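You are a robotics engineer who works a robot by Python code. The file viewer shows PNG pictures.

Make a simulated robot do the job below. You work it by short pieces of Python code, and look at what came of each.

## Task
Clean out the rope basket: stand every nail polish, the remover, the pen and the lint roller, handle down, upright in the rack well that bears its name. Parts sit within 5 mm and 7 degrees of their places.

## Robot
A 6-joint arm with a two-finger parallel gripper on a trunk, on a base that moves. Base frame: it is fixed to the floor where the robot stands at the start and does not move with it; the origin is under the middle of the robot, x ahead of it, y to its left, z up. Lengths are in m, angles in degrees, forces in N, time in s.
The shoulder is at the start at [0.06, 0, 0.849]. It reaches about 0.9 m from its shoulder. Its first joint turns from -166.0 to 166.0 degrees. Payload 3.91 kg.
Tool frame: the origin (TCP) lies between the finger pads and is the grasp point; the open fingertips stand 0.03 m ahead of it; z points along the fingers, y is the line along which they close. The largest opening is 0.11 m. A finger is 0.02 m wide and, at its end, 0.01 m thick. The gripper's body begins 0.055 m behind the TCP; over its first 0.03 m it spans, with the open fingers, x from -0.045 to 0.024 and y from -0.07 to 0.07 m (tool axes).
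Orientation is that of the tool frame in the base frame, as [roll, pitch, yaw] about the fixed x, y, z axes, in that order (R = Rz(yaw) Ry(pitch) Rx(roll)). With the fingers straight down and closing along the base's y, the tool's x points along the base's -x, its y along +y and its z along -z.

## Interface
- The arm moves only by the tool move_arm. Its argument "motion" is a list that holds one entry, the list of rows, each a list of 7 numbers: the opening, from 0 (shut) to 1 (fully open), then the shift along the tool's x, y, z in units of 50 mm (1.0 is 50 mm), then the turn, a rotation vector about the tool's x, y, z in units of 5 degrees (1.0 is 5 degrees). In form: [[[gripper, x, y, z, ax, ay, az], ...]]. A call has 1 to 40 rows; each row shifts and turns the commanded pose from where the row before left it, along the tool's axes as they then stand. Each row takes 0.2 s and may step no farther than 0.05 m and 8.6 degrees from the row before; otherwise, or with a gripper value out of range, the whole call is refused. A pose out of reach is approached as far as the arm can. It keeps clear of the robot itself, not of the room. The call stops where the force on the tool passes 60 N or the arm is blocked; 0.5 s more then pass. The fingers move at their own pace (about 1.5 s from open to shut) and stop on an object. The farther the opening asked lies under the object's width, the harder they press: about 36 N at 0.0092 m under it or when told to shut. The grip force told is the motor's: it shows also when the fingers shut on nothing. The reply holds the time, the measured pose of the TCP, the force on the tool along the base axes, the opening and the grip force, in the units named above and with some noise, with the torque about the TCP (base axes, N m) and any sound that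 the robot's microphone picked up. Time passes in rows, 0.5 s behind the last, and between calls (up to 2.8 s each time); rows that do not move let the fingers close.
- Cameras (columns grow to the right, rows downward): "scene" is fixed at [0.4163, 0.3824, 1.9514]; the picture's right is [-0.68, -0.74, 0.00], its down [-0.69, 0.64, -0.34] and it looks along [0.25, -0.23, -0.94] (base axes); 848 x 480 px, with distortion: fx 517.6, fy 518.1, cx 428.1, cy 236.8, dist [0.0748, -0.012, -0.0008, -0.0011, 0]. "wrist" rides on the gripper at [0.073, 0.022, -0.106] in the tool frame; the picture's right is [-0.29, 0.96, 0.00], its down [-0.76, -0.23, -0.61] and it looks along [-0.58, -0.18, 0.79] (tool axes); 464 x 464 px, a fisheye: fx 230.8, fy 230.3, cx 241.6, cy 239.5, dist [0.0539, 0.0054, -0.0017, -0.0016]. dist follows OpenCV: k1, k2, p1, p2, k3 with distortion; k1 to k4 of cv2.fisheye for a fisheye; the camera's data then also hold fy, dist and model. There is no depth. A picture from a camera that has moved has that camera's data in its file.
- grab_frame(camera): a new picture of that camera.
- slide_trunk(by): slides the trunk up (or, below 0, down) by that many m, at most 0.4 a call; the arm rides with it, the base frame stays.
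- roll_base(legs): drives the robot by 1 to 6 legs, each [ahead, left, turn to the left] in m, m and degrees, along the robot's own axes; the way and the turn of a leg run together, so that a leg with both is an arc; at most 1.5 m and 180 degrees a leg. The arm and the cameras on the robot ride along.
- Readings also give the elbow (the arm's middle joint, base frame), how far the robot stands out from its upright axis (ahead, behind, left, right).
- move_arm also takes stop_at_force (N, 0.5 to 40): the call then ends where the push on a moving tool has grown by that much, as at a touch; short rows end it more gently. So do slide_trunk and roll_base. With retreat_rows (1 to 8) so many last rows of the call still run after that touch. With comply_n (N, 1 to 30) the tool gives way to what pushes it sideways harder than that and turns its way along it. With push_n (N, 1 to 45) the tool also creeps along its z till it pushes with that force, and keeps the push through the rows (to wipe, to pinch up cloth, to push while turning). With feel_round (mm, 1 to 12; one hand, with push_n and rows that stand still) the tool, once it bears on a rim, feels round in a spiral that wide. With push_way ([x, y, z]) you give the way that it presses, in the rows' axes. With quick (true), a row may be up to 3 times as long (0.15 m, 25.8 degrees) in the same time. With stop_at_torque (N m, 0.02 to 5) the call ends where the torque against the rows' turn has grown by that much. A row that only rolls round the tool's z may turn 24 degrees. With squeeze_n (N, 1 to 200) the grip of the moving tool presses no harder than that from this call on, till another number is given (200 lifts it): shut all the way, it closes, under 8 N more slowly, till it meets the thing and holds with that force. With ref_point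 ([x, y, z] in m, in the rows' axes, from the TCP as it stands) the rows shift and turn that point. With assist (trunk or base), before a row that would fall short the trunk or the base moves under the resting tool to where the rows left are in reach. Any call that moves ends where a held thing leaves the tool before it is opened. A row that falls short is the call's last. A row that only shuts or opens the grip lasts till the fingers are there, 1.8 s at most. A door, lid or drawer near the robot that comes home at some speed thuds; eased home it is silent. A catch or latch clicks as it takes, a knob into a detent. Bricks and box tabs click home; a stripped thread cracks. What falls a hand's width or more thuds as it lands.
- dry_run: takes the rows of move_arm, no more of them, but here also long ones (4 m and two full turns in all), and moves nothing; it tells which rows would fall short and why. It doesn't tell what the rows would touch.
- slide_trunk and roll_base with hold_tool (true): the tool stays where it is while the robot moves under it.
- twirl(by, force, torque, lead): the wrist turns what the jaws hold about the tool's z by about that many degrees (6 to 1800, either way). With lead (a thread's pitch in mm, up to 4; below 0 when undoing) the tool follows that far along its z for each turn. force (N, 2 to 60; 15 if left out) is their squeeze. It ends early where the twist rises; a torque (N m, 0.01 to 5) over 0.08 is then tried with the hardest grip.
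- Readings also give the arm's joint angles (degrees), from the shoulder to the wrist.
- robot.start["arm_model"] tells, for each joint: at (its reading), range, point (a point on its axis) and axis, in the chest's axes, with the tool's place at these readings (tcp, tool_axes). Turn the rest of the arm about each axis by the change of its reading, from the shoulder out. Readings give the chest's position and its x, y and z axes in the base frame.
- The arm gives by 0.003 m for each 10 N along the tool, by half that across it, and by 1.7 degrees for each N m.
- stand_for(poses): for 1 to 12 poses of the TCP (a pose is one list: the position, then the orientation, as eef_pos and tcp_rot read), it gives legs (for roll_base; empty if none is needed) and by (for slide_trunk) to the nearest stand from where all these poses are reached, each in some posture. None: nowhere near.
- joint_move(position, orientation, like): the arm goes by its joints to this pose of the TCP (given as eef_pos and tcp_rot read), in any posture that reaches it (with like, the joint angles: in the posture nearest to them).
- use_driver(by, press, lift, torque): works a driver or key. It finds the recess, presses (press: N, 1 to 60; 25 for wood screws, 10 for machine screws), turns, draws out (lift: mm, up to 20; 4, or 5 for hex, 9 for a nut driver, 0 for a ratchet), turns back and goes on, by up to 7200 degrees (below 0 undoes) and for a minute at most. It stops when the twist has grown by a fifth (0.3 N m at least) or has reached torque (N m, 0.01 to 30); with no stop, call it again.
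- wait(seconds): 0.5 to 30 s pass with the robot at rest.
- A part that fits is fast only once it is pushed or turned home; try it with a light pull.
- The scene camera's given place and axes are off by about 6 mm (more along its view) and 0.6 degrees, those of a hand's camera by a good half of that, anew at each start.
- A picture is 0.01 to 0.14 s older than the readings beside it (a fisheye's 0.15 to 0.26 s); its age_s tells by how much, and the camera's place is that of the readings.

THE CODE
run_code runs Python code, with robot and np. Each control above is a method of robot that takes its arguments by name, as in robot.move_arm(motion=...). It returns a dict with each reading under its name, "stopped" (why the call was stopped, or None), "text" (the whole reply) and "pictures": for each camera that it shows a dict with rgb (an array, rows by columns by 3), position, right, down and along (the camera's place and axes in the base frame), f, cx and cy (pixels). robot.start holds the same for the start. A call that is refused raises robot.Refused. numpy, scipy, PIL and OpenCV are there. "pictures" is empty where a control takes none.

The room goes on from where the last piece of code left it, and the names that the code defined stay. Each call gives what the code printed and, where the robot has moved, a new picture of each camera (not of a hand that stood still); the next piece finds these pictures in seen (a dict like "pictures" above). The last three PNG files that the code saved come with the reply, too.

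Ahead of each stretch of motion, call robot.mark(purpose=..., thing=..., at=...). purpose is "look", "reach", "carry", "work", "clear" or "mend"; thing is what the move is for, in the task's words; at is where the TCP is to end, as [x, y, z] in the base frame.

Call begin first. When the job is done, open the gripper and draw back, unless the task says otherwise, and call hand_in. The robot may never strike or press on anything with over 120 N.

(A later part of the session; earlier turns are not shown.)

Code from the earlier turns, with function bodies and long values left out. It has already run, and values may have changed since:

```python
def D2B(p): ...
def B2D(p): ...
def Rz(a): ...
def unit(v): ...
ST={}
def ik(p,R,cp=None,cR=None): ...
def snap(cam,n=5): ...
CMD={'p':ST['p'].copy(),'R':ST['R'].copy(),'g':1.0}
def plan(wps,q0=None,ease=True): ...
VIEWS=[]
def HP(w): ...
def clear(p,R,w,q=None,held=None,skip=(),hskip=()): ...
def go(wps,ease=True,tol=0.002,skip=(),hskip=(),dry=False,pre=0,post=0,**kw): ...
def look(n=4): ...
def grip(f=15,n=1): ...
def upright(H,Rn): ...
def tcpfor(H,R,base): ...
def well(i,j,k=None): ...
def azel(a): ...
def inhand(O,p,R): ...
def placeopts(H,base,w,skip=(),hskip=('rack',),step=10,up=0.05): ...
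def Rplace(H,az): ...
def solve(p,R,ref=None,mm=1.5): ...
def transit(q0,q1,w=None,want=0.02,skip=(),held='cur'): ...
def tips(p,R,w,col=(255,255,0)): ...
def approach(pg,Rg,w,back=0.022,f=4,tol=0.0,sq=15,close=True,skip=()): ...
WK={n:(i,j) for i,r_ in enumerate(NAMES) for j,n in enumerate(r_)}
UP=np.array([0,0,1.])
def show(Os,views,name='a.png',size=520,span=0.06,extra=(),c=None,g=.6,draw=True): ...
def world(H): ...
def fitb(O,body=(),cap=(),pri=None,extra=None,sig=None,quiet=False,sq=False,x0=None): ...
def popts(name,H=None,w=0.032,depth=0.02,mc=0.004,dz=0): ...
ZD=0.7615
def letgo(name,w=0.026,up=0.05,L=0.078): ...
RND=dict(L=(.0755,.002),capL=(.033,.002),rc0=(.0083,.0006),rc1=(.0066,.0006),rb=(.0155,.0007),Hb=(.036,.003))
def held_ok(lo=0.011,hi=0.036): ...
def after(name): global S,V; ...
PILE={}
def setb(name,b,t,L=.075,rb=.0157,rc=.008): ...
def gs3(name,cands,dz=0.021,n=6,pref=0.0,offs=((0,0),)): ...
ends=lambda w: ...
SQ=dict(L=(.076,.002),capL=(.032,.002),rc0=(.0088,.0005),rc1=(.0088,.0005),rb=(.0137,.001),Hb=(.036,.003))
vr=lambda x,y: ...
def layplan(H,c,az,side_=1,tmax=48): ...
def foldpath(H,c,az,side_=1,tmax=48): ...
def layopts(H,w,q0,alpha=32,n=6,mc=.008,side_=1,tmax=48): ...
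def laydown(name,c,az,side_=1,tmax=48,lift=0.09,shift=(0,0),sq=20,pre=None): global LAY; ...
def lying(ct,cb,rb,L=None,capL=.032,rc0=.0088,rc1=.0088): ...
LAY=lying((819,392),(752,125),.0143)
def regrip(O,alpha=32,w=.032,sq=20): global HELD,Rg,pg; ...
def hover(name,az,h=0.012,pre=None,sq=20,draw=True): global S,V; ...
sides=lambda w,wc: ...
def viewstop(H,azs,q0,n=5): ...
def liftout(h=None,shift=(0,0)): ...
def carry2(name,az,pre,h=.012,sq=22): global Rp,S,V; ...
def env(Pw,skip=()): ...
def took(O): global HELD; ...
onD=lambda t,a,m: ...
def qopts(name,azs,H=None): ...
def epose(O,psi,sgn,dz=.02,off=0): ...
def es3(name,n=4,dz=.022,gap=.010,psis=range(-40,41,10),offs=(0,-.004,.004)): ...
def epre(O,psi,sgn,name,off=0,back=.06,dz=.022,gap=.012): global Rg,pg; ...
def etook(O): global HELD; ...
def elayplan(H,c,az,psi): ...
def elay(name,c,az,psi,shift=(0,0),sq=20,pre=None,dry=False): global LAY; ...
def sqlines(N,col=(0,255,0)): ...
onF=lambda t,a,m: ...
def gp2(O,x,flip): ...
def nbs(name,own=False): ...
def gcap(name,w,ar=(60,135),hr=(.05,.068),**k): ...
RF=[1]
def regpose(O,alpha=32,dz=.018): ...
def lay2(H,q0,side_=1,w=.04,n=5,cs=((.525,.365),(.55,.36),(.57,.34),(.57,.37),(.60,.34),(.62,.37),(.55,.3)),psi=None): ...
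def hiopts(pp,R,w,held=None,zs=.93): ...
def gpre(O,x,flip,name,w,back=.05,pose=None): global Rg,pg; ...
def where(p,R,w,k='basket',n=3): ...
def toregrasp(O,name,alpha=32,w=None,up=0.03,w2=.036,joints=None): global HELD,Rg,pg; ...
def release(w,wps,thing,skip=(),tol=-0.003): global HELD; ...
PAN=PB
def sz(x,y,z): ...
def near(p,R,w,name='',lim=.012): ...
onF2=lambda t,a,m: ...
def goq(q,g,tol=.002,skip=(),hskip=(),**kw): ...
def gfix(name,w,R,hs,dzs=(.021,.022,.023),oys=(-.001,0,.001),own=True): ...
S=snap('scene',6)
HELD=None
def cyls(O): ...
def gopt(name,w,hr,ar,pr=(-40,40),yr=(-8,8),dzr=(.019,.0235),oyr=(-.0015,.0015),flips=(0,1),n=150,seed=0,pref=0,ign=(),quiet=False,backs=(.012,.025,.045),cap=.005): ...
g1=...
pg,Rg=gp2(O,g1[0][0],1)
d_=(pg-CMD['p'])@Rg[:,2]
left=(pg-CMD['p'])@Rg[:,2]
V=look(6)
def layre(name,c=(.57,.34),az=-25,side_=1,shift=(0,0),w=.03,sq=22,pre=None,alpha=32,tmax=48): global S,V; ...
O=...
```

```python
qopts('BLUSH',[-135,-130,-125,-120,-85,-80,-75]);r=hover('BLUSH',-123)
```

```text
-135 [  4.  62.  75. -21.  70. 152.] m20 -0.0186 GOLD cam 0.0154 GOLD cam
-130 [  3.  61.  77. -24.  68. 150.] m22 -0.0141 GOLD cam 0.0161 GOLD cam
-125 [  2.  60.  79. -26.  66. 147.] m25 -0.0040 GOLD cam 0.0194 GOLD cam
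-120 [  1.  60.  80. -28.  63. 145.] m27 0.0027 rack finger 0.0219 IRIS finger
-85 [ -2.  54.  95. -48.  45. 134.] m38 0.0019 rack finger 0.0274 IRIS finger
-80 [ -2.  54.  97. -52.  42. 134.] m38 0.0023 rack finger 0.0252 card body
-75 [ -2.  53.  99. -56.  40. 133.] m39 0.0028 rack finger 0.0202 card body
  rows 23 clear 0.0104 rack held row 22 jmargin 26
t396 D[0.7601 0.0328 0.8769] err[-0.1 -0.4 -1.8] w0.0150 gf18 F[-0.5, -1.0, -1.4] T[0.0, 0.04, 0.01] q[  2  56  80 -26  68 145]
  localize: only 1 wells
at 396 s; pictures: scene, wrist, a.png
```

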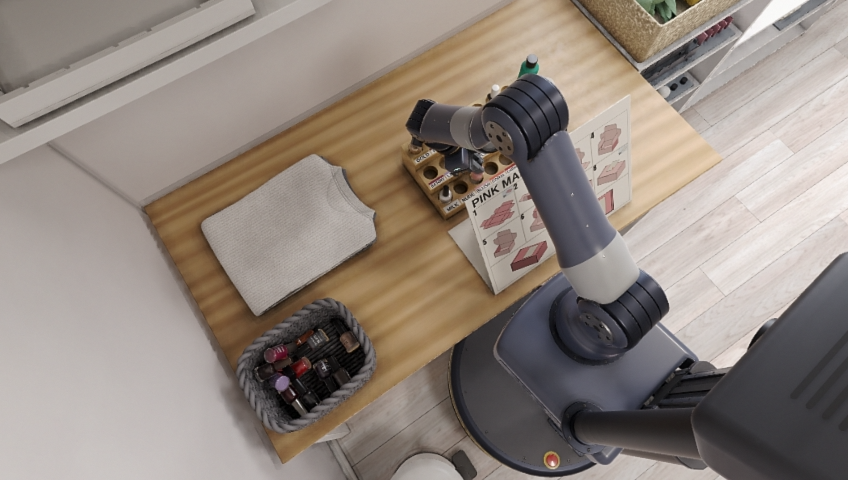

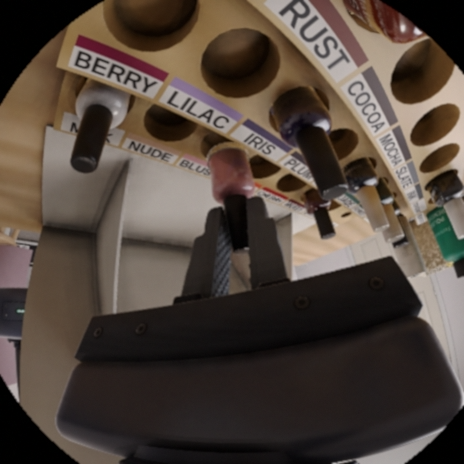

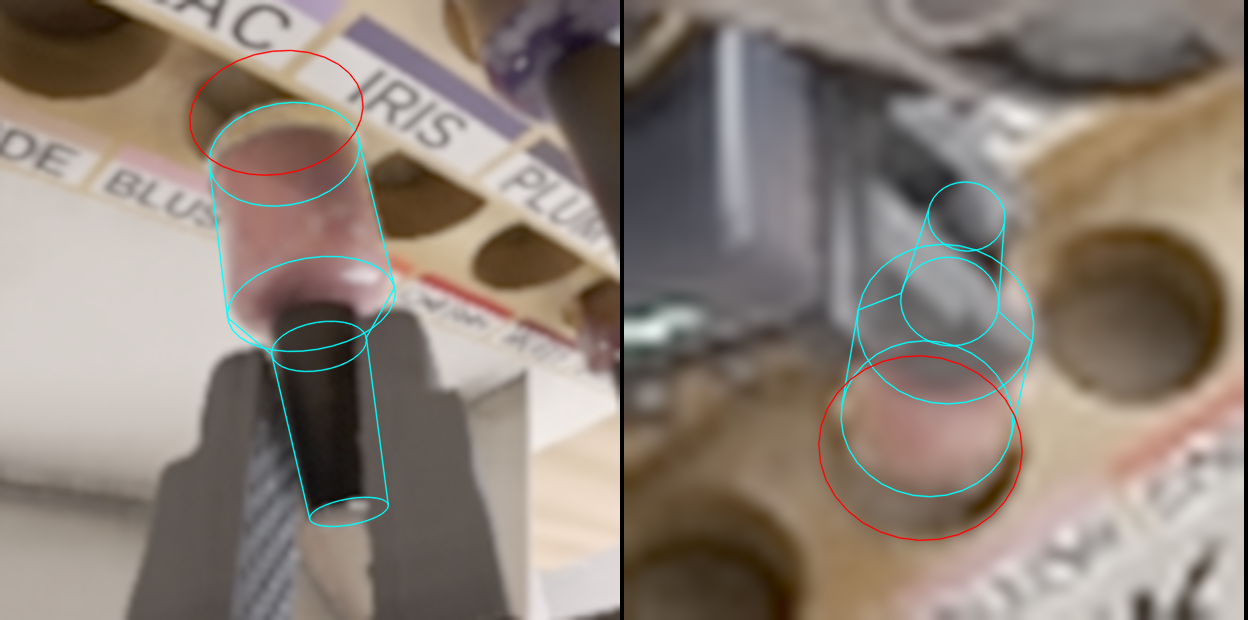

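```python
def insert(name,depth=0.030,f=3,off=(0,0),above=0.007,tol=-0.001,daz=0):
    wl=well(*WK[name])+D2B([off[0],off[1],0]);R=Rz(daz)@upright(HELD,CMD['R'])
    r=go([dict(p=tcpfor(HELD,R,wl+[0,0,above]),R=R,v=0.008,b=.5,wv=4),dict(p=tcpfor(HELD,R,wl-[0,0,depth]),v=0.005)],hskip=('rack','desk'),tol=tol,stop_at_force=f)
    d=B2D(CMD['p']+CMD['R']@HELD['b']-well(*WK[name]));print('  base rel. well',d);return d
for az in(-120,-117,-114,-111):
    R=Rplace(HELD,az);p=tcpfor(HELD,R,well(*WK['BLUSH'])-UP*.022);Pn,lab=HP(.023);X=Pn[:,:3]@R.T+p;print(az,{k:round(float((dd-Pn[:,3]).min()),4) for k,dd in env(X,()).items() if (dd-Pn[:,3]).min()<.015})
d=insert('BLUSH',tol=-.004,daz=8,depth=.026);after('BLUSH');SB=S;PB=[PAN[0]]
```

```text
-120 {'rack': 0.0041, 'IRIS': 0.012, 'GOLD': 0.0078}
-117 {'rack': 0.0038, 'IRIS': 0.013}
-114 {'rack': 0.0036, 'IRIS': 0.0144}
-111 {'rack': 0.0033}
  rows 11 clear 0.0059 rack finger row 11 jmargin 27
t398 D[0.76   0.035  0.8466] err[  0.2   1.9 -31.5] w0.0150 gf18 F[0.9, 0.6, -1.3] T[0.02, -0.01, 0.04] q[  0  59  82 -30  61 143] STOP: stopped in row 10: the force on the tool changed by as much as was asked; the commanded pose now lies on the row's line, as far along as the tool got
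  base rel. well [ 0.0012  0.001  -0.0201]
at 398 s; pictures: scene, wrist, a.png
```

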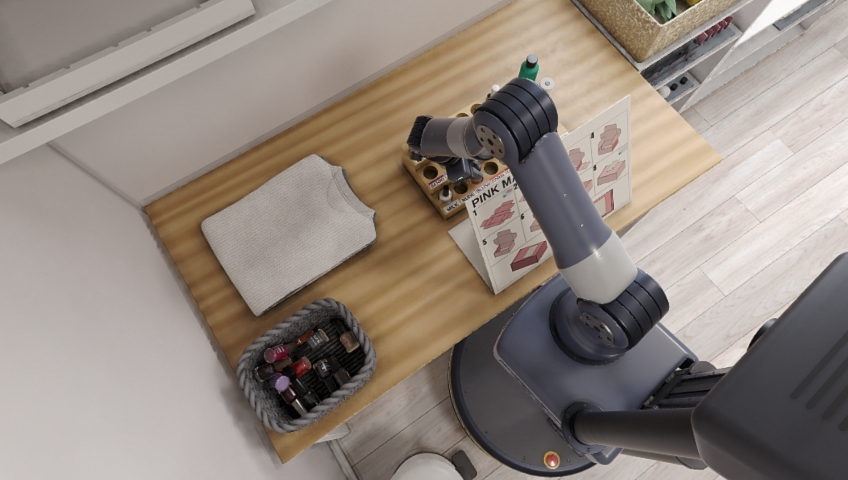

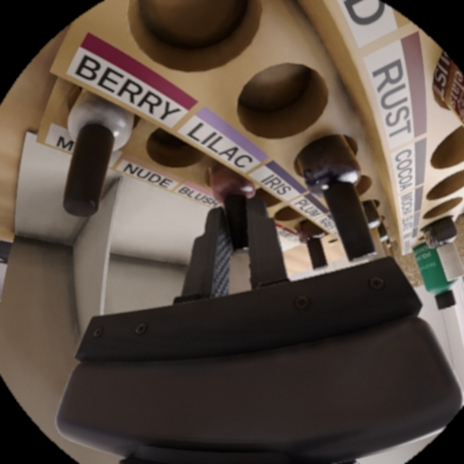

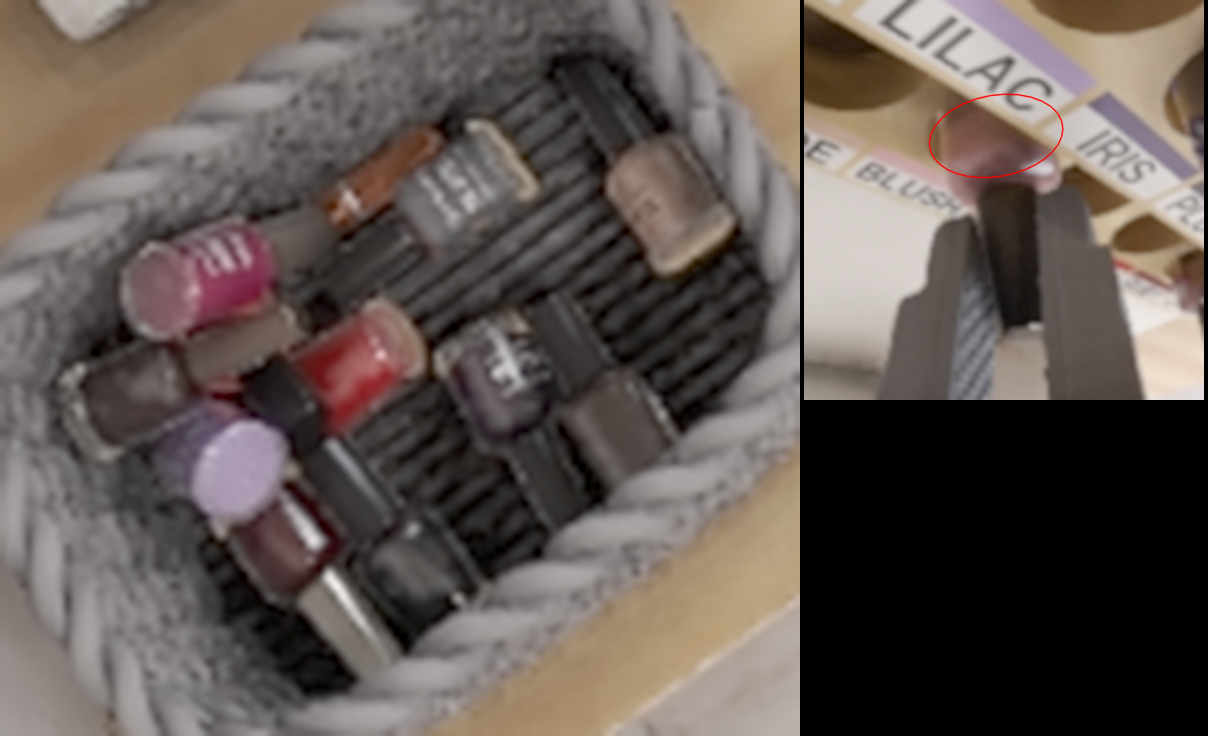

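```python
for i in range(-9,0): print(i,len(VIEWS)+i,B2D(VIEWS[i]['tp']))
VK=[v for v in VIEWS if abs(B2D(v['tp'])[2]-.8425)<.003 and abs(B2D(v['tp'])[1]-.526)<.003][-1]
c=D2B([.565,.585,.785]);show([PILE['PLUM']],[VK,SB],size=950,span=.085,c=c,draw=False,g=.42)
```

```text
-9 67 [0.6339 0.6033 0.8572]
-8 68 [0.598  0.5723 0.8947]
-7 69 [0.5916 0.5259 0.8425]
-6 70 [0.5959 0.521  0.8195]
-5 71 [0.5959 0.521  0.8195]
-4 72 [0.5981 0.516  0.8061]
-3 73 [0.6082 0.3219 0.8222]
-2 74 [0.7601 0.0327 0.8779]
-1 75 [0.7598 0.0347 0.8469]
at 398 s; pictures: a.png
```

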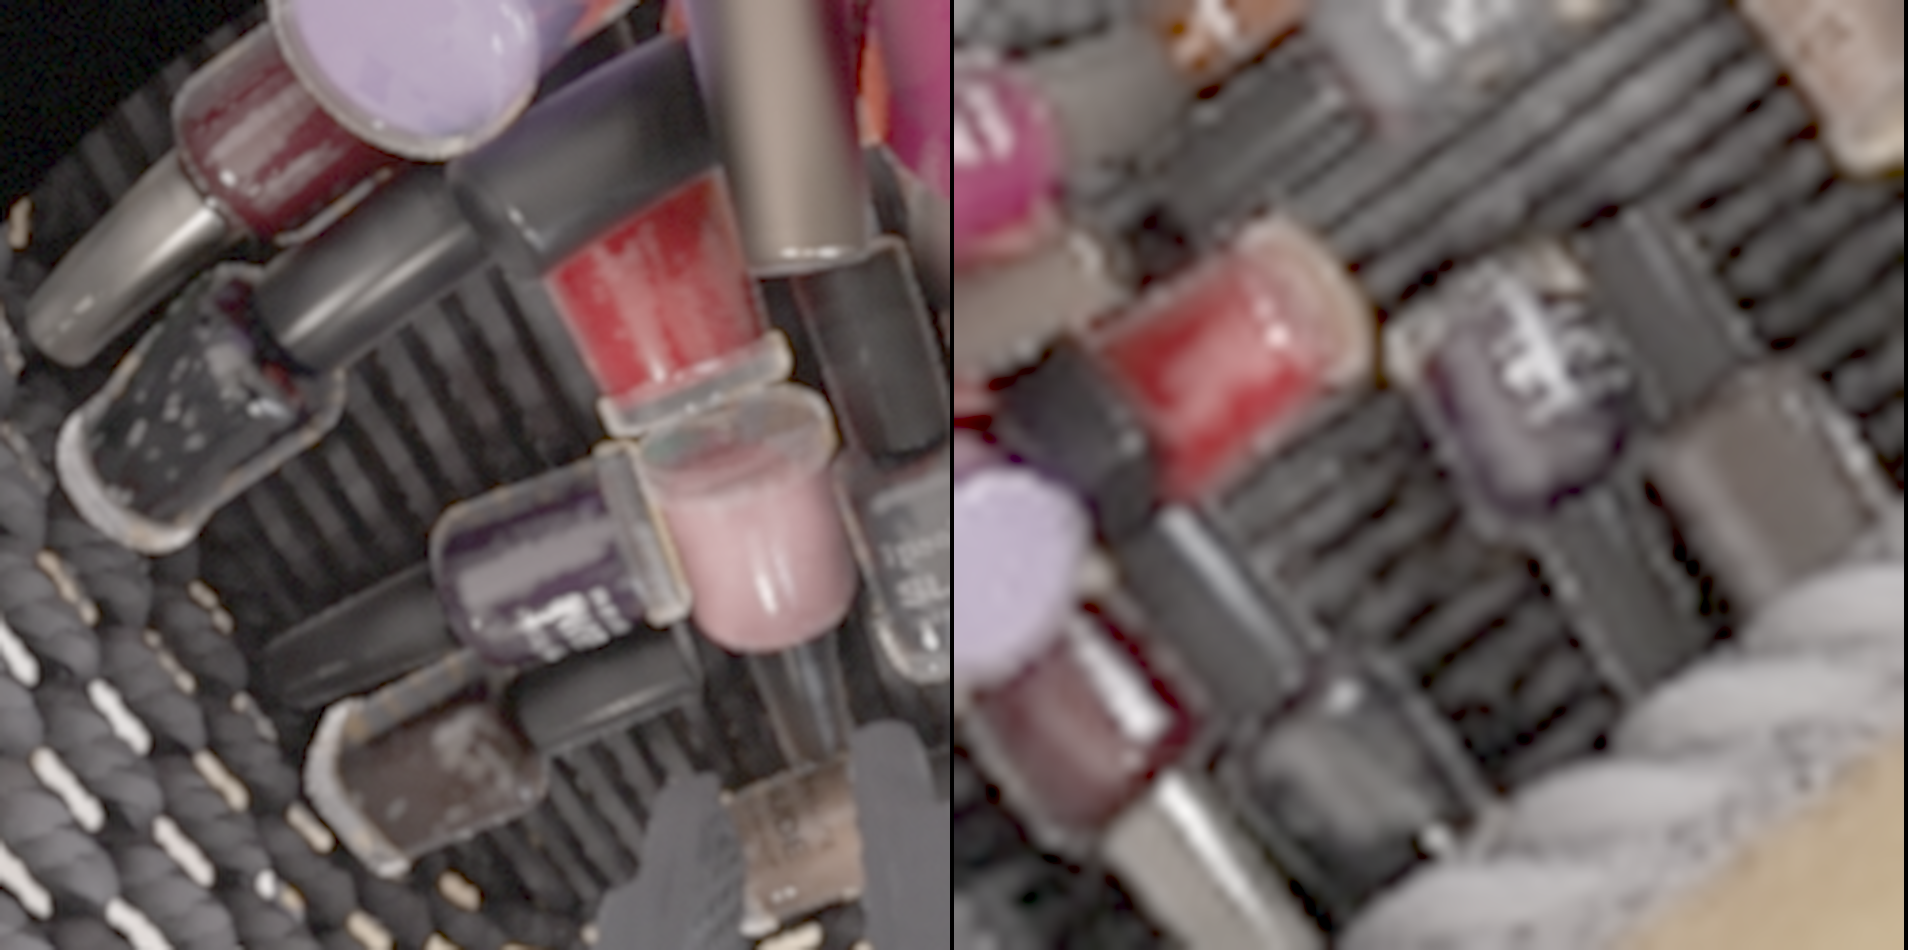

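```python
PILE['PLUM']=fitb(PILE['PLUM'],body=[(597,445),(520,480),(432,545),(660,520),(688,600),(655,625),(540,660),(1385,330),(1430,440),(1480,520),(1450,280),(1545,242),(1630,370)],cap=[(400,577),(290,630),(265,670),(300,705),(430,662),(1535,550),(1620,690),(1650,490),(1715,620)],pri=dict(SQ,L=(.0745,.0005)),extra=onF,sq=True,x0=UP)
PILE['DARK2']=fitb(PILE['DARK2'],body=[(345,702),(305,770),(385,872),(480,840),(440,668),(1650,465),(1740,610),(1800,385),(1880,490)],cap=[(520,682),(670,625),(698,670),(560,752),(680,705),(1575,240),(1610,218),(1645,205),(1740,350),(1640,370)],pri=dict(SQ,L=(.0745,.0005)),extra=onF,sq=True,x0=UP)
PILE['CHERRY']=fitb(PILE['CHERRY'],body=[(602,410),(555,290),(625,435),(700,410),(790,360),(745,240),(1270,217),(1335,260),(1372,350),(1130,310),(1270,455)],pri=dict(SQ,L=(.0745,.0005)),extra=onF,sq=True,x0=UP)
PILE['DARK']=fitb(PILE['DARK'],body=[(60,450),(85,520),(150,552),(260,465),(338,405),(130,355),(210,272),(1380,655),(1490,810),(1230,790),(1330,920)],cap=[(275,260),(420,165),(330,372),(470,265),(1120,550),(1220,715),(1210,510),(1310,645),(1165,510)],pri=dict(SQ,L=(.0745,.0005)),extra=onF,sq=True,x0=UP)
PILE['GARNET']=fitb(PILE['GARNET'],body=[(175,110),(260,25),(290,245),(380,190),(965,720),(1040,830),(1120,590),(1200,700)],cap=[(150,180),(28,310),(45,355),(85,360),(235,245),(1100,860),(1160,945),(1190,780),(1300,930)],pri=RND,extra=onF)
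show([PILE[k] for k in('PLUM','DARK2','CHERRY','DARK','GARNET')],[VK,SB],size=950,span=.085,c=c,g=.42,extra=sum([sqlines(PILE[k]) for k in('PLUM','DARK2','CHERRY','DARK')],[]))
```

```text
top [0.5155 0.5686 0.7862] base [0.59   0.5658 0.7831] +- [0.4 0.5 1.3] az/el [178.   2.] {'L': np.float64(74.6), 'capL': np.float64(33.4), 'rc0': np.float64(8.7), 'rc1': np.float64(8.4), 'rb': np.float64(14.4), 'Hb': np.float64(35.4)} res [ 0.8 -0.6 -0.  -1.2 -0.7  1.  -2.4  1.   0.5 -0.8  1.9  1.6 -0.2 -1.4 -0.7  1.  -2.9 -0.8  2.1  0.4  1.4  0.9]
  top [0.5852 0.5415 0.7885] base [0.5107 0.541  0.7871] +- [0.6 0.6 1.4] az/el [0. 1.] {'L': np.float64(74.4), 'capL': np.float64(30.5), 'rc0': np.float64(8.2), 'rc1': np.float64(8.6), 'rb': np.float64(13.8), 'Hb': np.float64(37.4)} res [ 1.8 -0.1 -1.   1.6 -2.   0.5 -0.8 -1.5  0.7 -0.2 -3.  -0.1 -0.  -0.4  1.6  1.   0.  -1.  -1. ]
  top [0.6042 0.6587 0.7838] base [0.6034 0.5842 0.783 ] +- [0.7 0.4 1.7] az/el [89.  1.] {'L': np.float64(74.5), 'capL': np.float64(32.0), 'rc0': np.float64(8.8), 'rc1': np.float64(8.8), 'rb': np.float64(14.4), 'Hb': np.float64(36.0)} res [ 0.6 -0.5 -0.   0.2  0.9 -1.3  0.5  0.9 -1.5  0.1  0. ]
  top [0.5863 0.6266 0.7877] base [0.5126 0.6161 0.7879] +- [0.7 0.6 1.8] az/el [ 8. -0.] {'L': np.float64(74.5), 'capL': np.float64(35.8), 'rc0': np.float64(9.2), 'rc1': np.float64(8.5), 'rb': np.float64(13.8), 'Hb': np.float64(37.6)} res [-2.5  6.3  0.  -0.2  1.3 -2.7 -0.2  0.7 -1.4  0.4  0.8  1.5 -0.5  0.8 -0.8  0.4  0.3  0.1 -1.7  0.3]
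  top [0.5122 0.643  0.7839] base [0.5877 0.6521 0.7837] +- [2.  0.6 1.9] az/el [-173.    0.] {'L': np.float64(76.0), 'capL': np.float64(36.6), 'rc0': np.float64(8.9), 'rc1': np.float64(6.7), 'rb': np.float64(15.5), 'Hb': np.float64(34.9)} res [-0.1  0.5  0.   0.7 -0.7  0.2 -0.6 -1.  -1.7 -0.6  0.7  0.2  0.9  3.1  4.6  0.2 -1.3]
at 398 s; pictures: a.png
```

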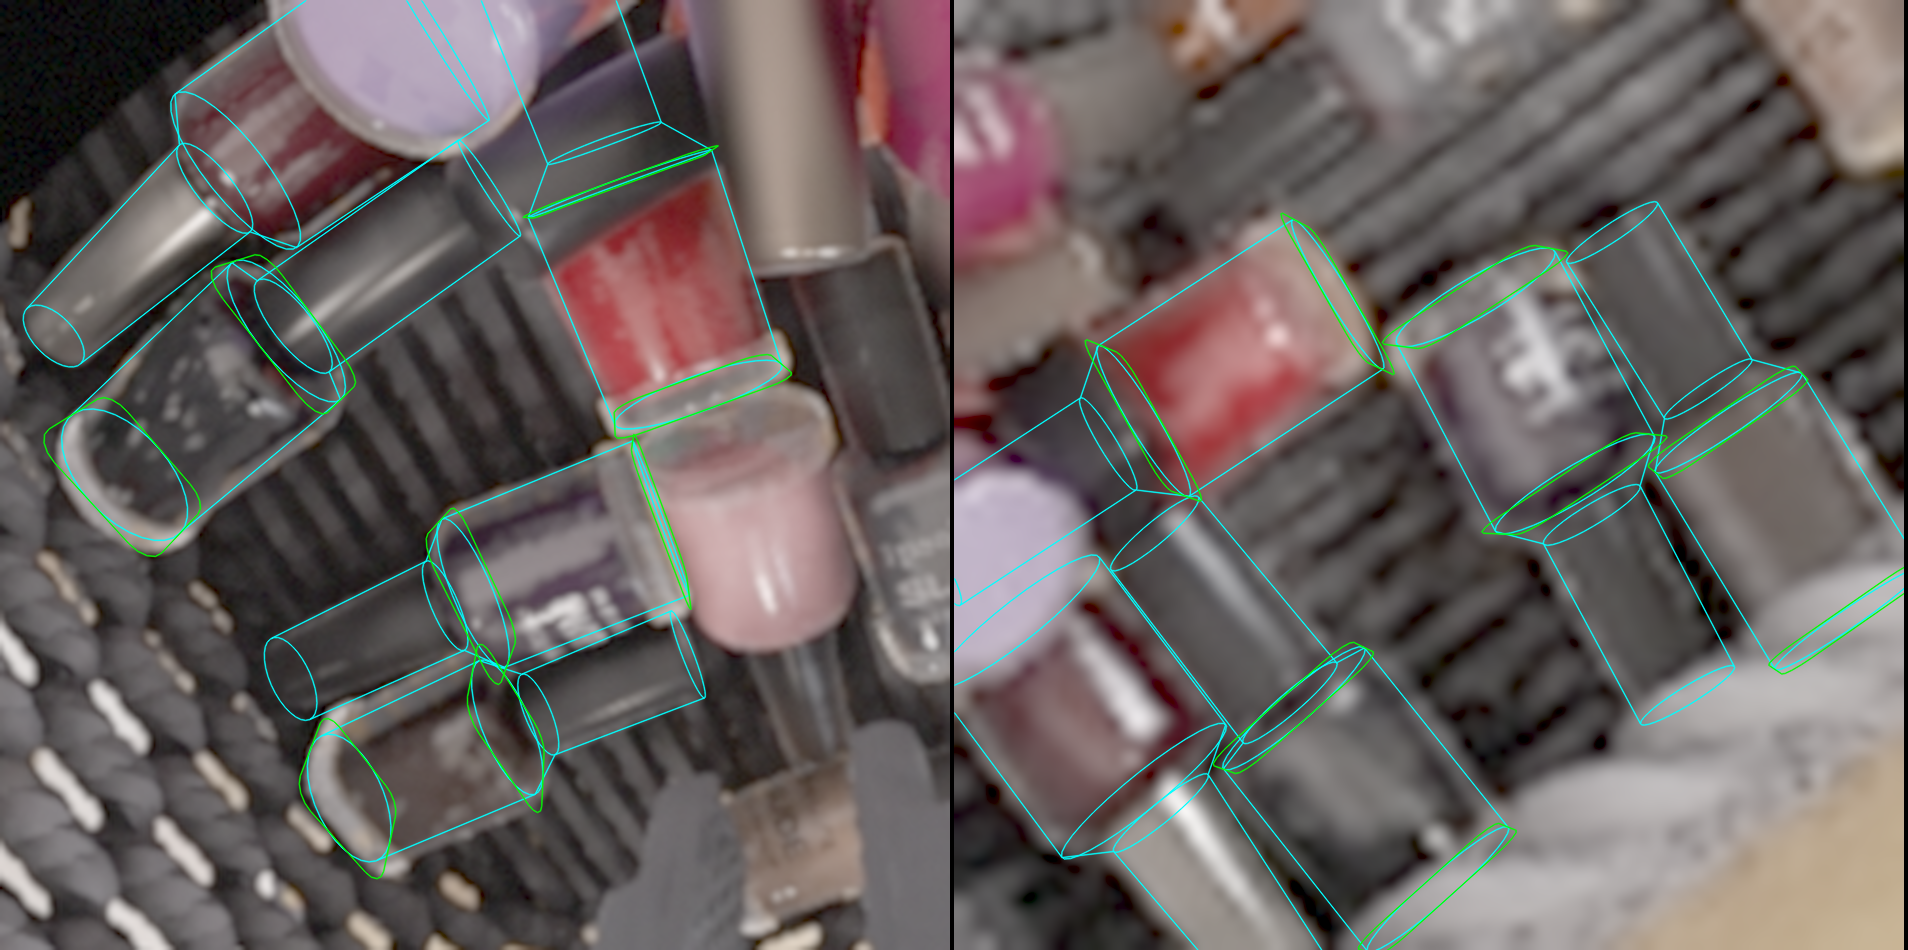

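```python
def setz(n,z):
    O=PILE[n];O['a']=unit(O['a']*[1,1,0]);O['b']=np.r_[O['b'][:2],z]
for n in('PLUM','DARK2','CHERRY','DARK','SLATE'): setz(n,.7855);PILE[n]['sq']=UP.copy()
for n in('GARNET','NUDE'): setz(n,.7865)
g1=gopt('PLUM',.038,(.012,.026),(65,115),pr=(-30,30),dzr=(.026,.0285),yr=(-4,4),oyr=(-.001,.001))
g2=gopt('SLATE',.037,(.006,.026),(65,125),pr=(-35,35),dzr=(.024,.028),yr=(-4,4),oyr=(-.001,.001))
```

```text
PLUM f0 h0.023 a82 phi24 yaw-4 dz0.0285 oy-0.0008 -> 0.1 n_DARK2 finger [[-62, 80, 39, -15, 83, 72]] 0.000 n_DARK2
PLUM f1 h0.015 a89 phi26 yaw0 dz0.0285 oy-0.0002 -> 0.8 n_DARK2 finger [[-59, 83, 32, -9, 89, -108]] 0.001 n_DARK2
SLATE f0 h0.011 a87 phi-31 yaw1 dz0.0271 oy-0.0009 -> -1.7 basket finger [[-60, 66, 74, -50, 40, -163]] -0.002 basket
SLATE f1 h0.026 a84 phi-28 yaw-1 dz0.0280 oy0.0010 -> -1.1 basket finger [[-61, 68, 67, -41, 46, 7]] -0.001 basket
at 398 s; pictures: none, as the robot has not moved
```

```python
O=PILE['PLUM'];xP=np.array([.02,84,24,0,.028,-.0005]);p,R=gp2(O,xP,0);near(p,R,.038,'PLUM',.01)
Ht=inhand(O,p,R);lay2(Ht,solve(p,R),side_=-1,n=6)
letgo('BLUSH',w=.021,L=.0745)
r=gpre(O,xP,0,'PLUM nail polish',.039,back=.04)
V=look(6);S=snap('scene',6);show([PILE[k] for k in('PLUM','DARK2','CHERRY')],[V,S],size=800,span=.06,c=pg+Rg[:,2]*.025,extra=tips(pg,Rg,.038)+sqlines(O),g=.45)
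```

```text
basket -0.0068 cam [ 0.08   0.024 -0.115  0.022] [0.4785 0.646  0.8982]
   n_BROWN 0.0087 body [-0.037  0.047 -0.063  0.008] [0.6004 0.6463 0.8528]
   n_LILAC 0.0045 body [-0.037  0.047 -0.063  0.008] [0.6004 0.6463 0.8528]
   n_DARK 0.0087 finger [0.005 0.025 0.001 0.006] [0.5635 0.5999 0.7996]
   n_CHERRY 0.0089 finger [-0.005  0.024  0.025  0.005] [0.5755 0.5892 0.7791]
   n_DARK2 -0.0007 finger [ 0.005 -0.024  0.025  0.005] [0.5639 0.5454 0.7977]
  90 (0.55, 0.3) az 132 f 0 0.028 basket body [-36.  51. 114. -22.  16. 114.] [-64.  67.  99. -50.  56. 166.] 0.004 desk finger
  100 (0.525, 0.365) az 156 f 0 0.027 basket body [-46.  53. 107. -18.  20.  95.] [-75.  66. 100. -63.  53. 164.] 0.004 desk finger
  101 (0.525, 0.365) az 144 f 0 0.015 basket body [-46.  53. 107. -17.  21. 107.] [-73.  67.  94. -52.  58. 161.] 0.004 desk finger
  103 (0.6, 0.34) az 168 f 1 0.040 basket body [-35.  54. 101. -13.  22.  68.] [-66.  71. 105. -92.  58.  -4.] 0.004 desk finger
  107 (0.525, 0.365) az -180 f 1 0.028 basket body [-47.  53. 106. -16.  18.  70.] [-80.  72. 110. -92.  58.   2.] 0.004 desk finger
  125 (0.57, 0.34) az 156 f 1 0.031 basket body [-38.  53. 105. -17.  20.  86.] [-71.  71. 100. -72.  60. -10.] 0.004 desk finger
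  rows 5 clear 0.0046 rack finger row 1
t400 D[0.7644 0.0458 0.9204] err[-1.4 -1.1  2.6] w0.0208 gf0 F[0.2, -0.8, 0.2] T[-0.01, -0.03, 0.02] q[ -1  51  81 -28  70 139]
  via [0.5639 0.5938 0.93  ] (0.013404985044917866, 'basket', 'body')
  rows 20 clear 0.0070 basket body row 20 jmargin 21
t405 D[0.5645 0.5929 0.849 ] err[ 0.4 -1.   1.5] w0.0386 gf0 F[0.5, 0.6, 0.5] T[0.04, 0.0, -0.01] q[-62  78  36 -13  88  74]
at 405 s; pictures: scene, wrist, a.png
```

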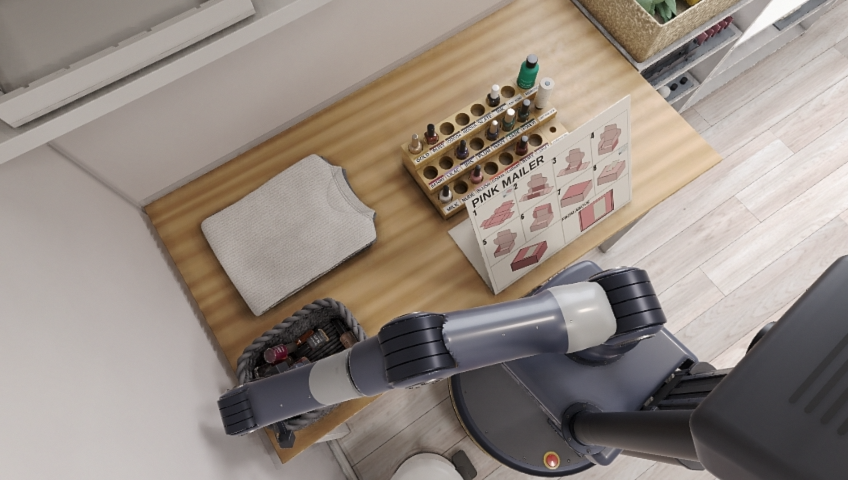

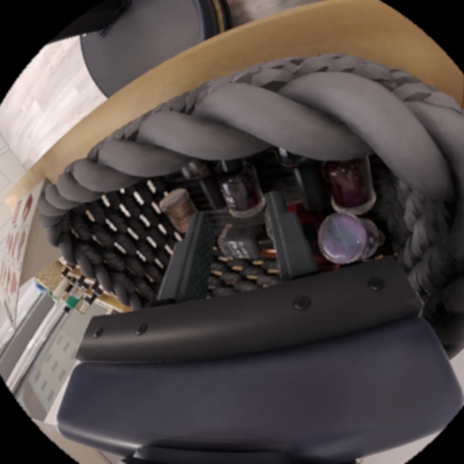

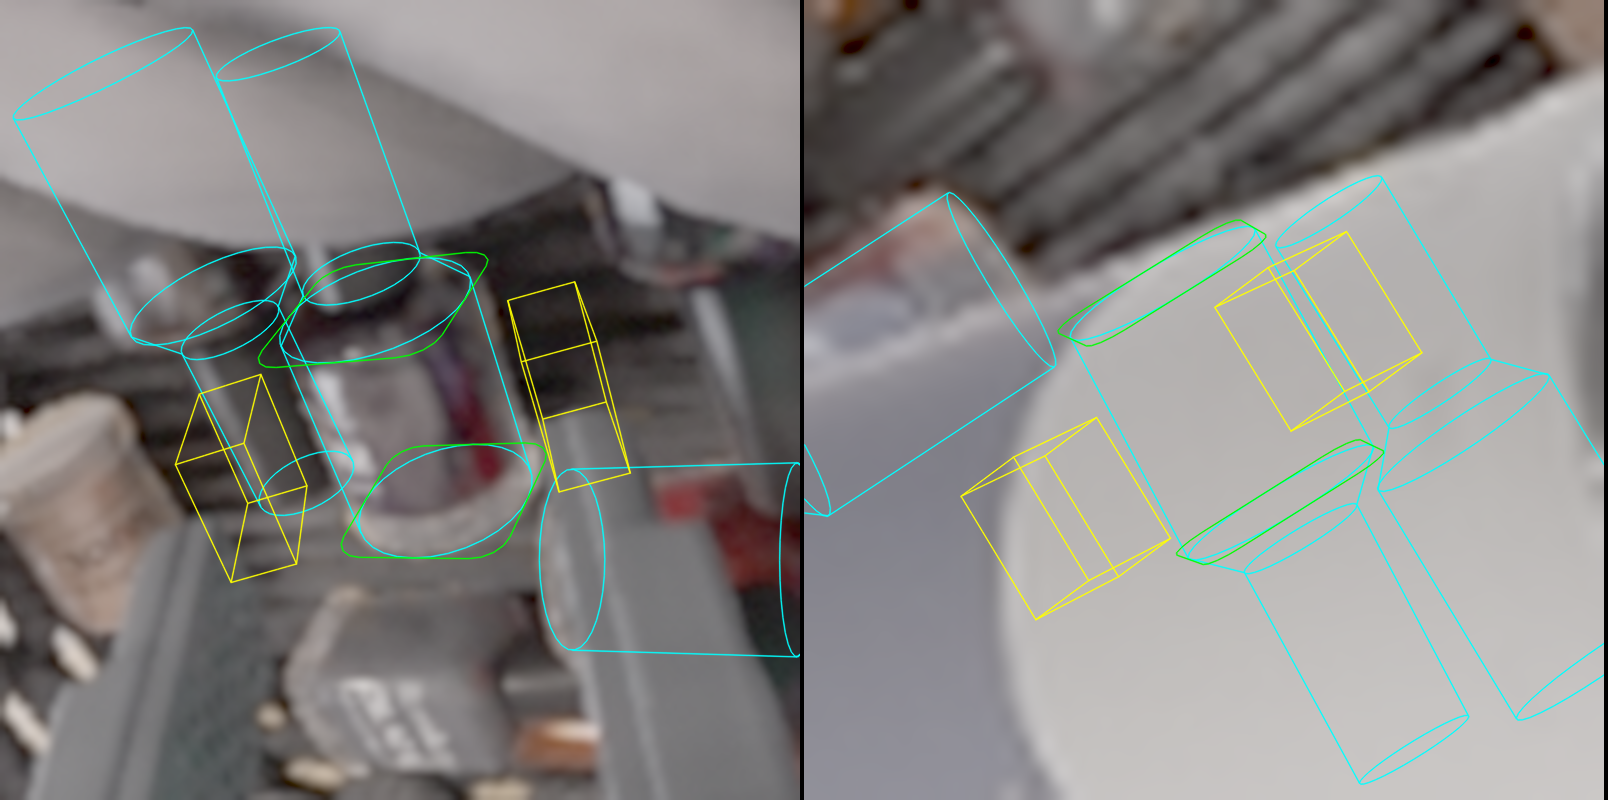

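```python
for x in([.023,82,24,-4,.0285,-.0008],[.024,80,24,-4,.028,-.0005],[.024,80,22,-6,.028,-.0005],[.022,80,22,-8,.028,-.0005],[.025,82,22,-8,.028,-.0005],[.016,100,22,0,.028,-.0005],[.016,106,22,0,.028,-.0005]):
    p,R=gp2(O,np.array(x),0);print(x,[np.round(q) for q in ik(p,R) if q[4]>0]);near(p,R,.038,'PLUM',.006)
```

```text
[0.023, 82, 24, -4, 0.0285, -0.0008] [array([-62.,  79.,  40., -15.,  82.,  72.])]
   basket 0.0008 cam [ 0.08   0.024 -0.115  0.022] [0.4691 0.6397 0.8978]
   n_LILAC 0.0057 body [-0.037  0.047 -0.063  0.008] [0.5908 0.649  0.8528]
   n_DARK 0.0051 finger [0.005 0.025 0.001 0.006] [0.5578 0.5995 0.7999]
   n_DARK2 -0.0001 finger [ 0.005 -0.024  0.025  0.005] [0.5624 0.5451 0.7985]
[0.024, 80, 24, -4, 0.028, -0.0005] [array([-63.,  79.,  41., -17.,  81.,  73.])]
   basket -0.0011 body [ 0.016  0.047 -0.114  0.008] [0.5262 0.6652 0.8918]
   n_DARK 0.0039 finger [0.005 0.025 0.001 0.006] [0.556  0.5994 0.7989]
   n_DARK2 -0.0007 finger [ 0.005 -0.024  0.025  0.005] [0.5614 0.5452 0.7978]
[0.024, 80, 22, -6, 0.028, -0.0005] [array([-63.,  77.,  44., -16.,  77.,  71.])]
   basket 0.0022 body [ 0.016  0.047 -0.114  0.008] [0.5245 0.6607 0.8951]
   n_DARK 0.0046 finger [0.005 0.025 0.001 0.006] [0.5551 0.5987 0.8   ]
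   n_DARK2 -0.0014 finger [ 0.005 -0.024  0.025  0.005] [0.5622 0.5447 0.7972]
[0.022, 80, 22, -8, 0.028, -0.0005] [array([-62.,  77.,  44., -16.,  78.,  69.])]
   basket 0.0029 body [ 0.016  0.047 -0.114  0.008] [0.5249 0.6599 0.8952]
   n_DARK 0.0053 finger [0.005 0.025 0.001 0.006] [0.5563 0.5983 0.8   ]
   n_DARK2 -0.0013 finger [ 0.005 -0.024  0.025  0.005] [0.5651 0.5446 0.7973]
[0.025, 82, 22, -8, 0.028, -0.0005] [array([-62.,  77.,  43., -14.,  78.,  68.])]
   basket 0.0046 body [ 0.016  0.047 -0.114  0.008] [0.5267 0.6604 0.8966]
   n_DARK 0.0045 finger [0.005 0.025 0.001 0.006] [0.5542 0.5986 0.8004]
   n_DARK2 -0.0012 finger [ 0.005 -0.024  0.025  0.005] [0.5622 0.5447 0.7974]
[0.016, 100, 22, 0, 0.028, -0.0005] [array([-55.,  83.,  31.,   0.,  90.,  67.])]
   n_BERRY -0.0068 body [-0.037  0.047 -0.063  0.008] [0.629  0.6386 0.8452]
   n_BROWN -0.0051 body [-0.037  0.047 -0.063  0.008] [0.629  0.6386 0.8452]
   n_LILAC 0.0050 body [ 0.     0.047 -0.063  0.008] [0.5927 0.6424 0.8512]
   n_CHERRY -0.0005 finger [-0.005  0.025  0.001  0.006] [0.5848 0.5983 0.8002]
   n_CORAL -0.0029 finger [-0.005  0.025 -0.031  0.006] [0.5908 0.6099 0.8294]
   n_DARK2 -0.0021 finger [-0.005 -0.024  0.025  0.005] [0.5786 0.5442 0.7966]
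[0.016, 106, 22, 0, 0.028, -0.0005] [array([-53.,  85.,  27.,   5.,  94.,  66.])]
   basket -0.0017 body [-0.037  0.047 -0.114  0.008] [0.6521 0.6539 0.8852]
   n_BERRY -0.0137 body [-0.037  0.031 -0.063  0.008] [0.6368 0.6215 0.8456]
   n_BROWN -0.0046 body [-0.037  0.047 -0.063  0.008] [0.6374 0.636  0.8397]
   n_LILAC 0.0017 body [ 0.     0.047 -0.063  0.008] [0.602  0.6412 0.8492]
   n_CHERRY -0.0033 finger [-0.005  0.025  0.001  0.006] [0.5875 0.5978 0.7991]
   n_CORAL -0.0019 finger [-0.005  0.025 -0.031  0.006] [0.5967 0.609  0.8276]
   n_DARK2 -0.0027 finger [-0.005 -0.024  0.025  0.005] [0.5788 0.544  0.7961]
at 405 s; pictures: none, as the robot has not moved
```

```python
xP=np.array([.023,82,23,-6,.0275,-.0003]);pg,Rg=gp2(O,xP,0)
r=approach(pg,Rg,.038,tol=-.001,sq=20)
print(took(O),HELD['b'],HELD['a'])
V=look(6);S=snap('scene',6);show([O],[V,S],size=700,span=.05,extra=tips(CMD['p'],CMD['R'],ST['w']),g=.42)
```

```text
rows 9 clear 0.0019 basket cam row 9 jmargin 27
t407 D[0.5641 0.5776 0.811 ] err[0.5 0.4 0.3] w0.0386 gf0 F[0.3, -0.1, 0.6] T[-0.01, -0.01, -0.02] q[-62  78  42 -15  80  70]
  left to go 0.0001
t408 D[0.5646 0.5774 0.8109] err[ 0.8 -0.   0.1] w0.0292 gf22 F[-0.1, -0.5, -0.2] T[0.03, 0.02, 0.01] q[-62  78  42 -15  80  70] mean force: [0.07, 0.07, 0.33]
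True [-0.0222  0.      0.0308] [ 0.9902  0.     -0.1396]
at 408 s; pictures: scene, wrist, a.png
```

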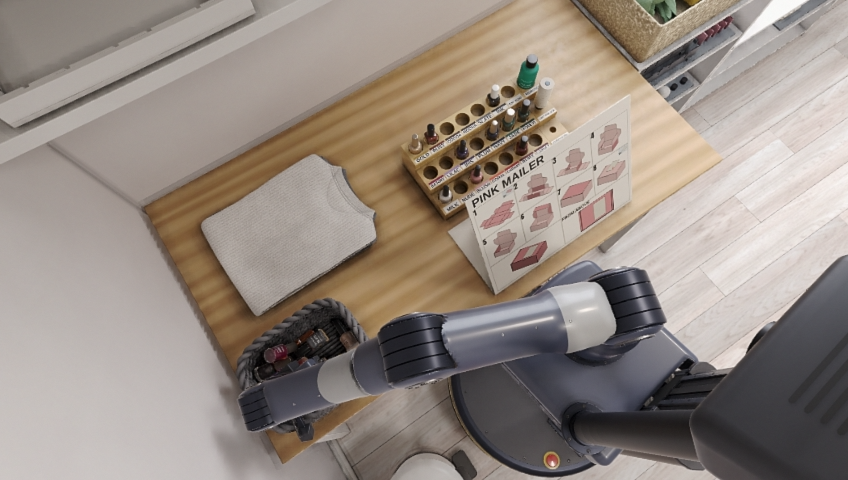

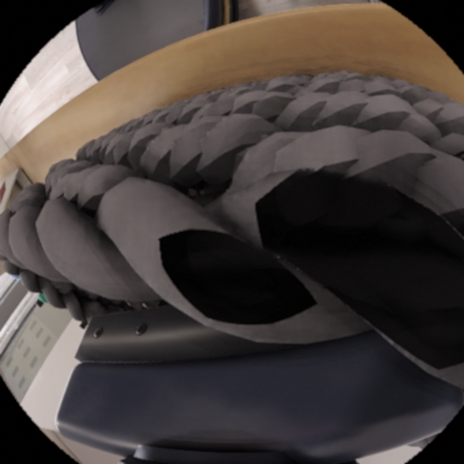

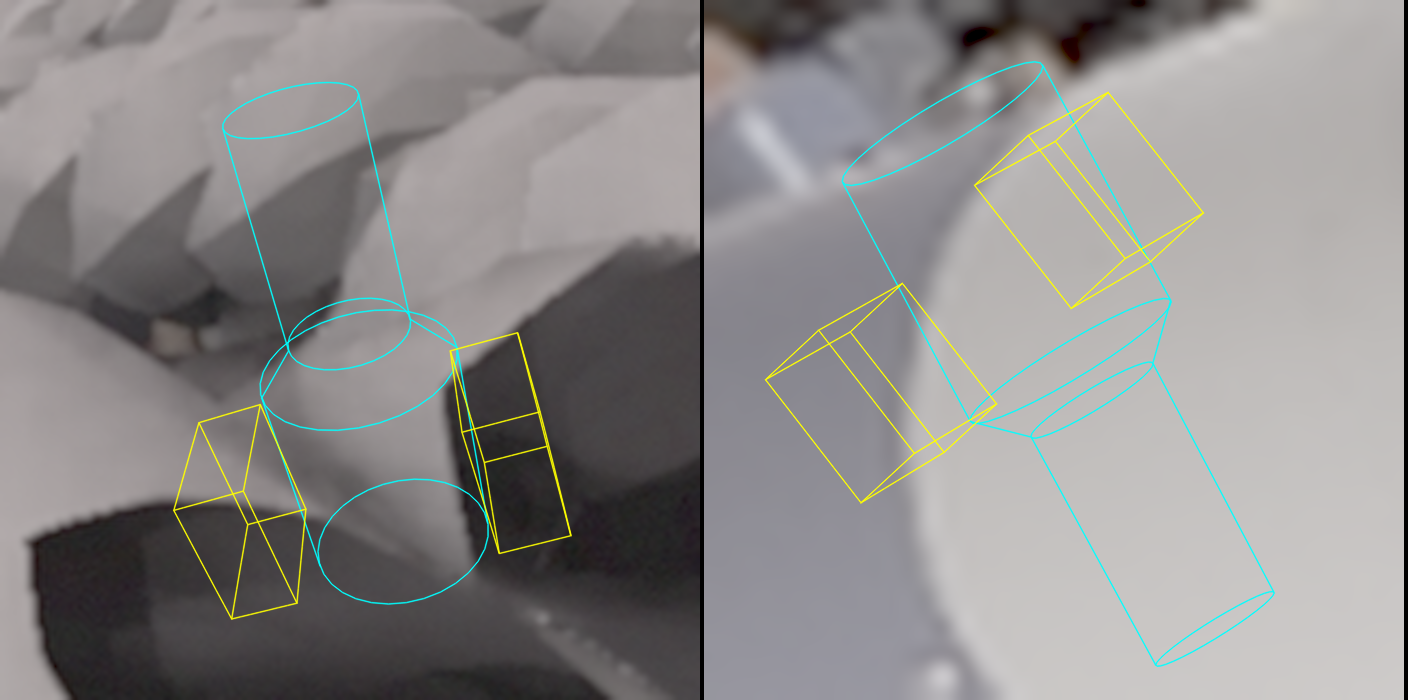

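```python
PILE.pop('PLUM')
def nrows(q0,q1,held=None):
    return len(plan(transit(q0,q1,held=held,want=.015),q0=q0)[0])
def layeval(name,H,q0,opts,side_=1,psi=None):
    for c,az,f,al in opts:
        try:
            if psi is None: p,R,fold,O,_=layplan(H,c,az,side_)
            else: p,R,O=elayplan(H,c,az,psi)
            q1=solve(p+UP*.04,R,q0);RF[0]=f;p2,R2=regpose(O,al);RF[0]=1;q2=solve(p2-R2[:,2]*.03+UP*.018,R2,q1);H2=inhand(O,p2,R2);q2b=solve(p2+UP*.06,R2,q2)
            n1=nrows(q0,q1,H);n2=nrows(q1,q2);res=[]
            for x in placeopts(H2,well(*WK[name])-UP*.02,.025):
                if x[0][0]<.004: continue
                try: q3=solve(x[3]+UP*.08,x[2],q2b)
                except ValueError: continue
                res.append((len(plan([dict(q=q3,j=1,v=.046,wv=8.2)],q0=q2b)[0]),round(azel(x[2][:,2])[0]),round(x[0][0]*1e3),int(q3[5])))
            print(c,az,'f',f,'rows',n1,n2,'regrip clear %.3f %s %s'%clear(p2,R2,.03,solve(p2,R2,q2),None,('desk',)),sorted(res)[:5])
        except ValueError as e: print(c,az,f,'fail',str(e)[:30])
        finally: RF[0]=1
qh=solve(CMD['p']+UP*.125+D2B([.01,-.02,0]),CMD['R'])
layeval('PLUM',HELD,qh,[((.55,.3),132,0,42),((.525,.365),156,0,42),((.6,.34),168,1,32),((.57,.34),-25,1,32),((.57,.33),-25,0,42),((.55,.36),-5,1,32)],side_=-1)
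```

```text
(0.55, 0.3) 132 f 0 rows 11 8 regrip clear 0.036 basket wrist [(20, -170, 6, -16)]
(0.525, 0.365) 156 f 0 rows 10 9 regrip clear 0.027 basket body [(20, -170, 6, -16)]
(0.6, 0.34) 168 f 1 rows 10 25 regrip clear 0.041 basket body [(22, 70, 5, -115), (22, 80, 4, -121), (22, 150, 5, -165), (26, -30, 5, 70), (31, -80, 4, 109)]
(0.57, 0.34) -25 f 1 rows 22 25 regrip clear 0.040 card arm [(14, -30, 5, 70), (15, -80, 4, 109), (19, 70, 5, -115), (19, 80, 4, -121), (20, -150, 4, 150)]
(0.57, 0.33) -25 f 0 rows 22 8 regrip clear 0.046 card arm [(22, -170, 6, -16)]
(0.55, 0.36) -5 f 1 rows 24 25 regrip clear 0.041 basket body [(14, -30, 5, 70), (16, -80, 4, 109), (18, 70, 5, -115), (18, 80, 4, -121), (22, -160, 6, 157)]
at 408 s; pictures: none, as the robot has not moved
```

```python
p=CMD['p'].copy()
pre=[dict(p=p+UP*.028+D2B([.001,-.002,0]),v=.012),dict(p=p+UP*.125+D2B([.014,-.02,0]),v=.035,b=2)]
r=laydown('PLUM nail polish',(.525,.365),156,side_=-1,sq=22,pre=pre)
V=look(5);S=snap('scene',6);show([world(HELD)],[V,S],size=600,span=.06)
RF[0]=0;p2,R2=regpose(LAY,42);near(p2,R2,.03,'',.03);Pn,lab=HP(.03);X=Pn[:,:3]@R2.T+p2;print({l:round(float((X[lab==l,2]-Pn[lab==l,3]).min()-ZD),3) for l in set(lab)})
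```

```text
rows 17 clear 0.0107 basket held row 5 jmargin 30
t412 D[0.5513 0.3535 0.8211] err[-0.4  0.4 -0.2] w0.0292 gf21 F[-0.9, 0.5, -0.6] T[-0.03, 0.01, 0.01] q[-48  50 108 -22  22 100]
  rows 7 clear 0.0074 desk finger row 7 jmargin 44
t414 D[0.5521 0.3535 0.806 ] err[  0.5   0.2 -15.2] w0.0292 gf21 F[0.3, -0.2, 3.2] T[-0.01, 0.0, -0.01] q[-48  52 107 -24  20 102] STOP: stopped in row 7: the force on the tool changed by as much as was asked; the commanded pose now lies on the row's line, as far along as the tool got
  above plan by 0.0027
   desk 0.0037 finger [0.005 0.02  0.025 0.005] [0.5339 0.3829 0.7702]
   basket 0.0270 body [-0.037  0.047 -0.063  0.008] [0.5108 0.4228 0.8603]
{np.str_('body'): 0.051, np.str_('finger'): 0.004, np.str_('wrist'): 0.112, np.str_('flange'): 0.082, np.str_('cam'): 0.025, np.str_('carrier'): 0.059}
at 414 s; pictures: scene, wrist, a.png
```

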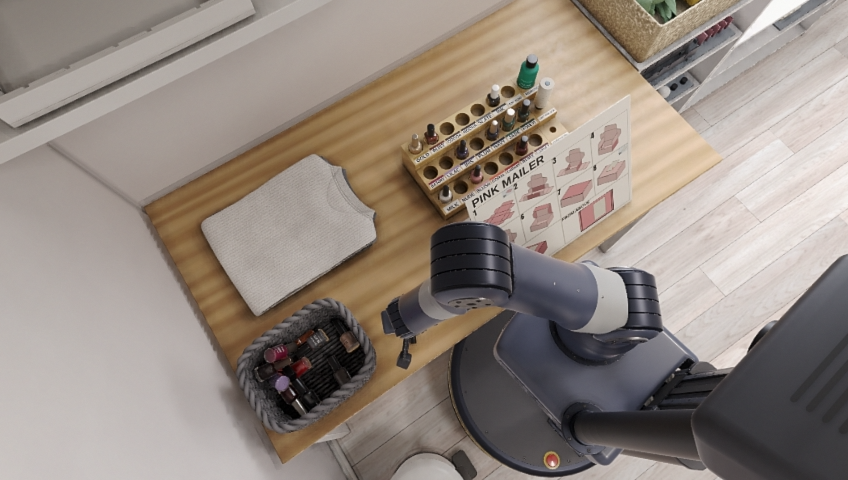

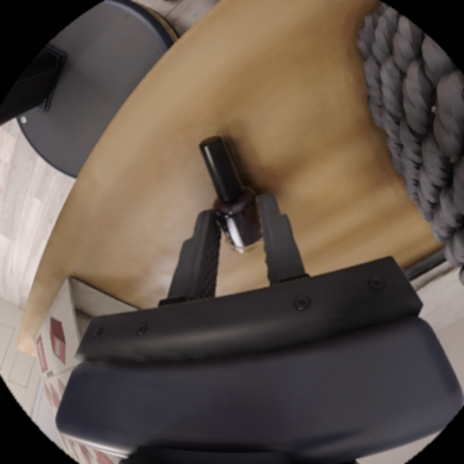

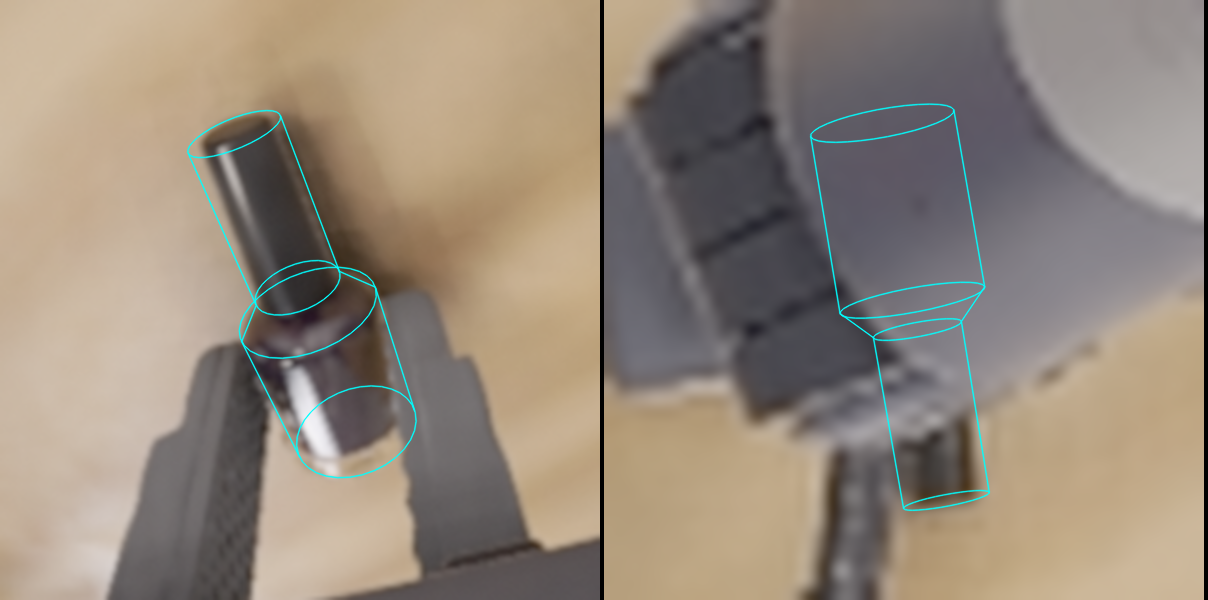

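```python
r=toregrasp(LAY,'PLUM nail polish',alpha=42,w=.043)
V=look(5);S=snap('scene',6);show([LAY],[V,S],size=700,span=.06)
```

```text
rows 11 clear 0.0279 basket body row 9
t417 D[0.4909 0.3792 0.8283] err[-0.7 -0.7 -0.4] w0.0360 gf0 F[-0.7, -0.5, 0.1] T[0.02, 0.04, -0.02] q[-78  60 102 -57  56 160]
at 417 s; pictures: scene, wrist, a.png
```

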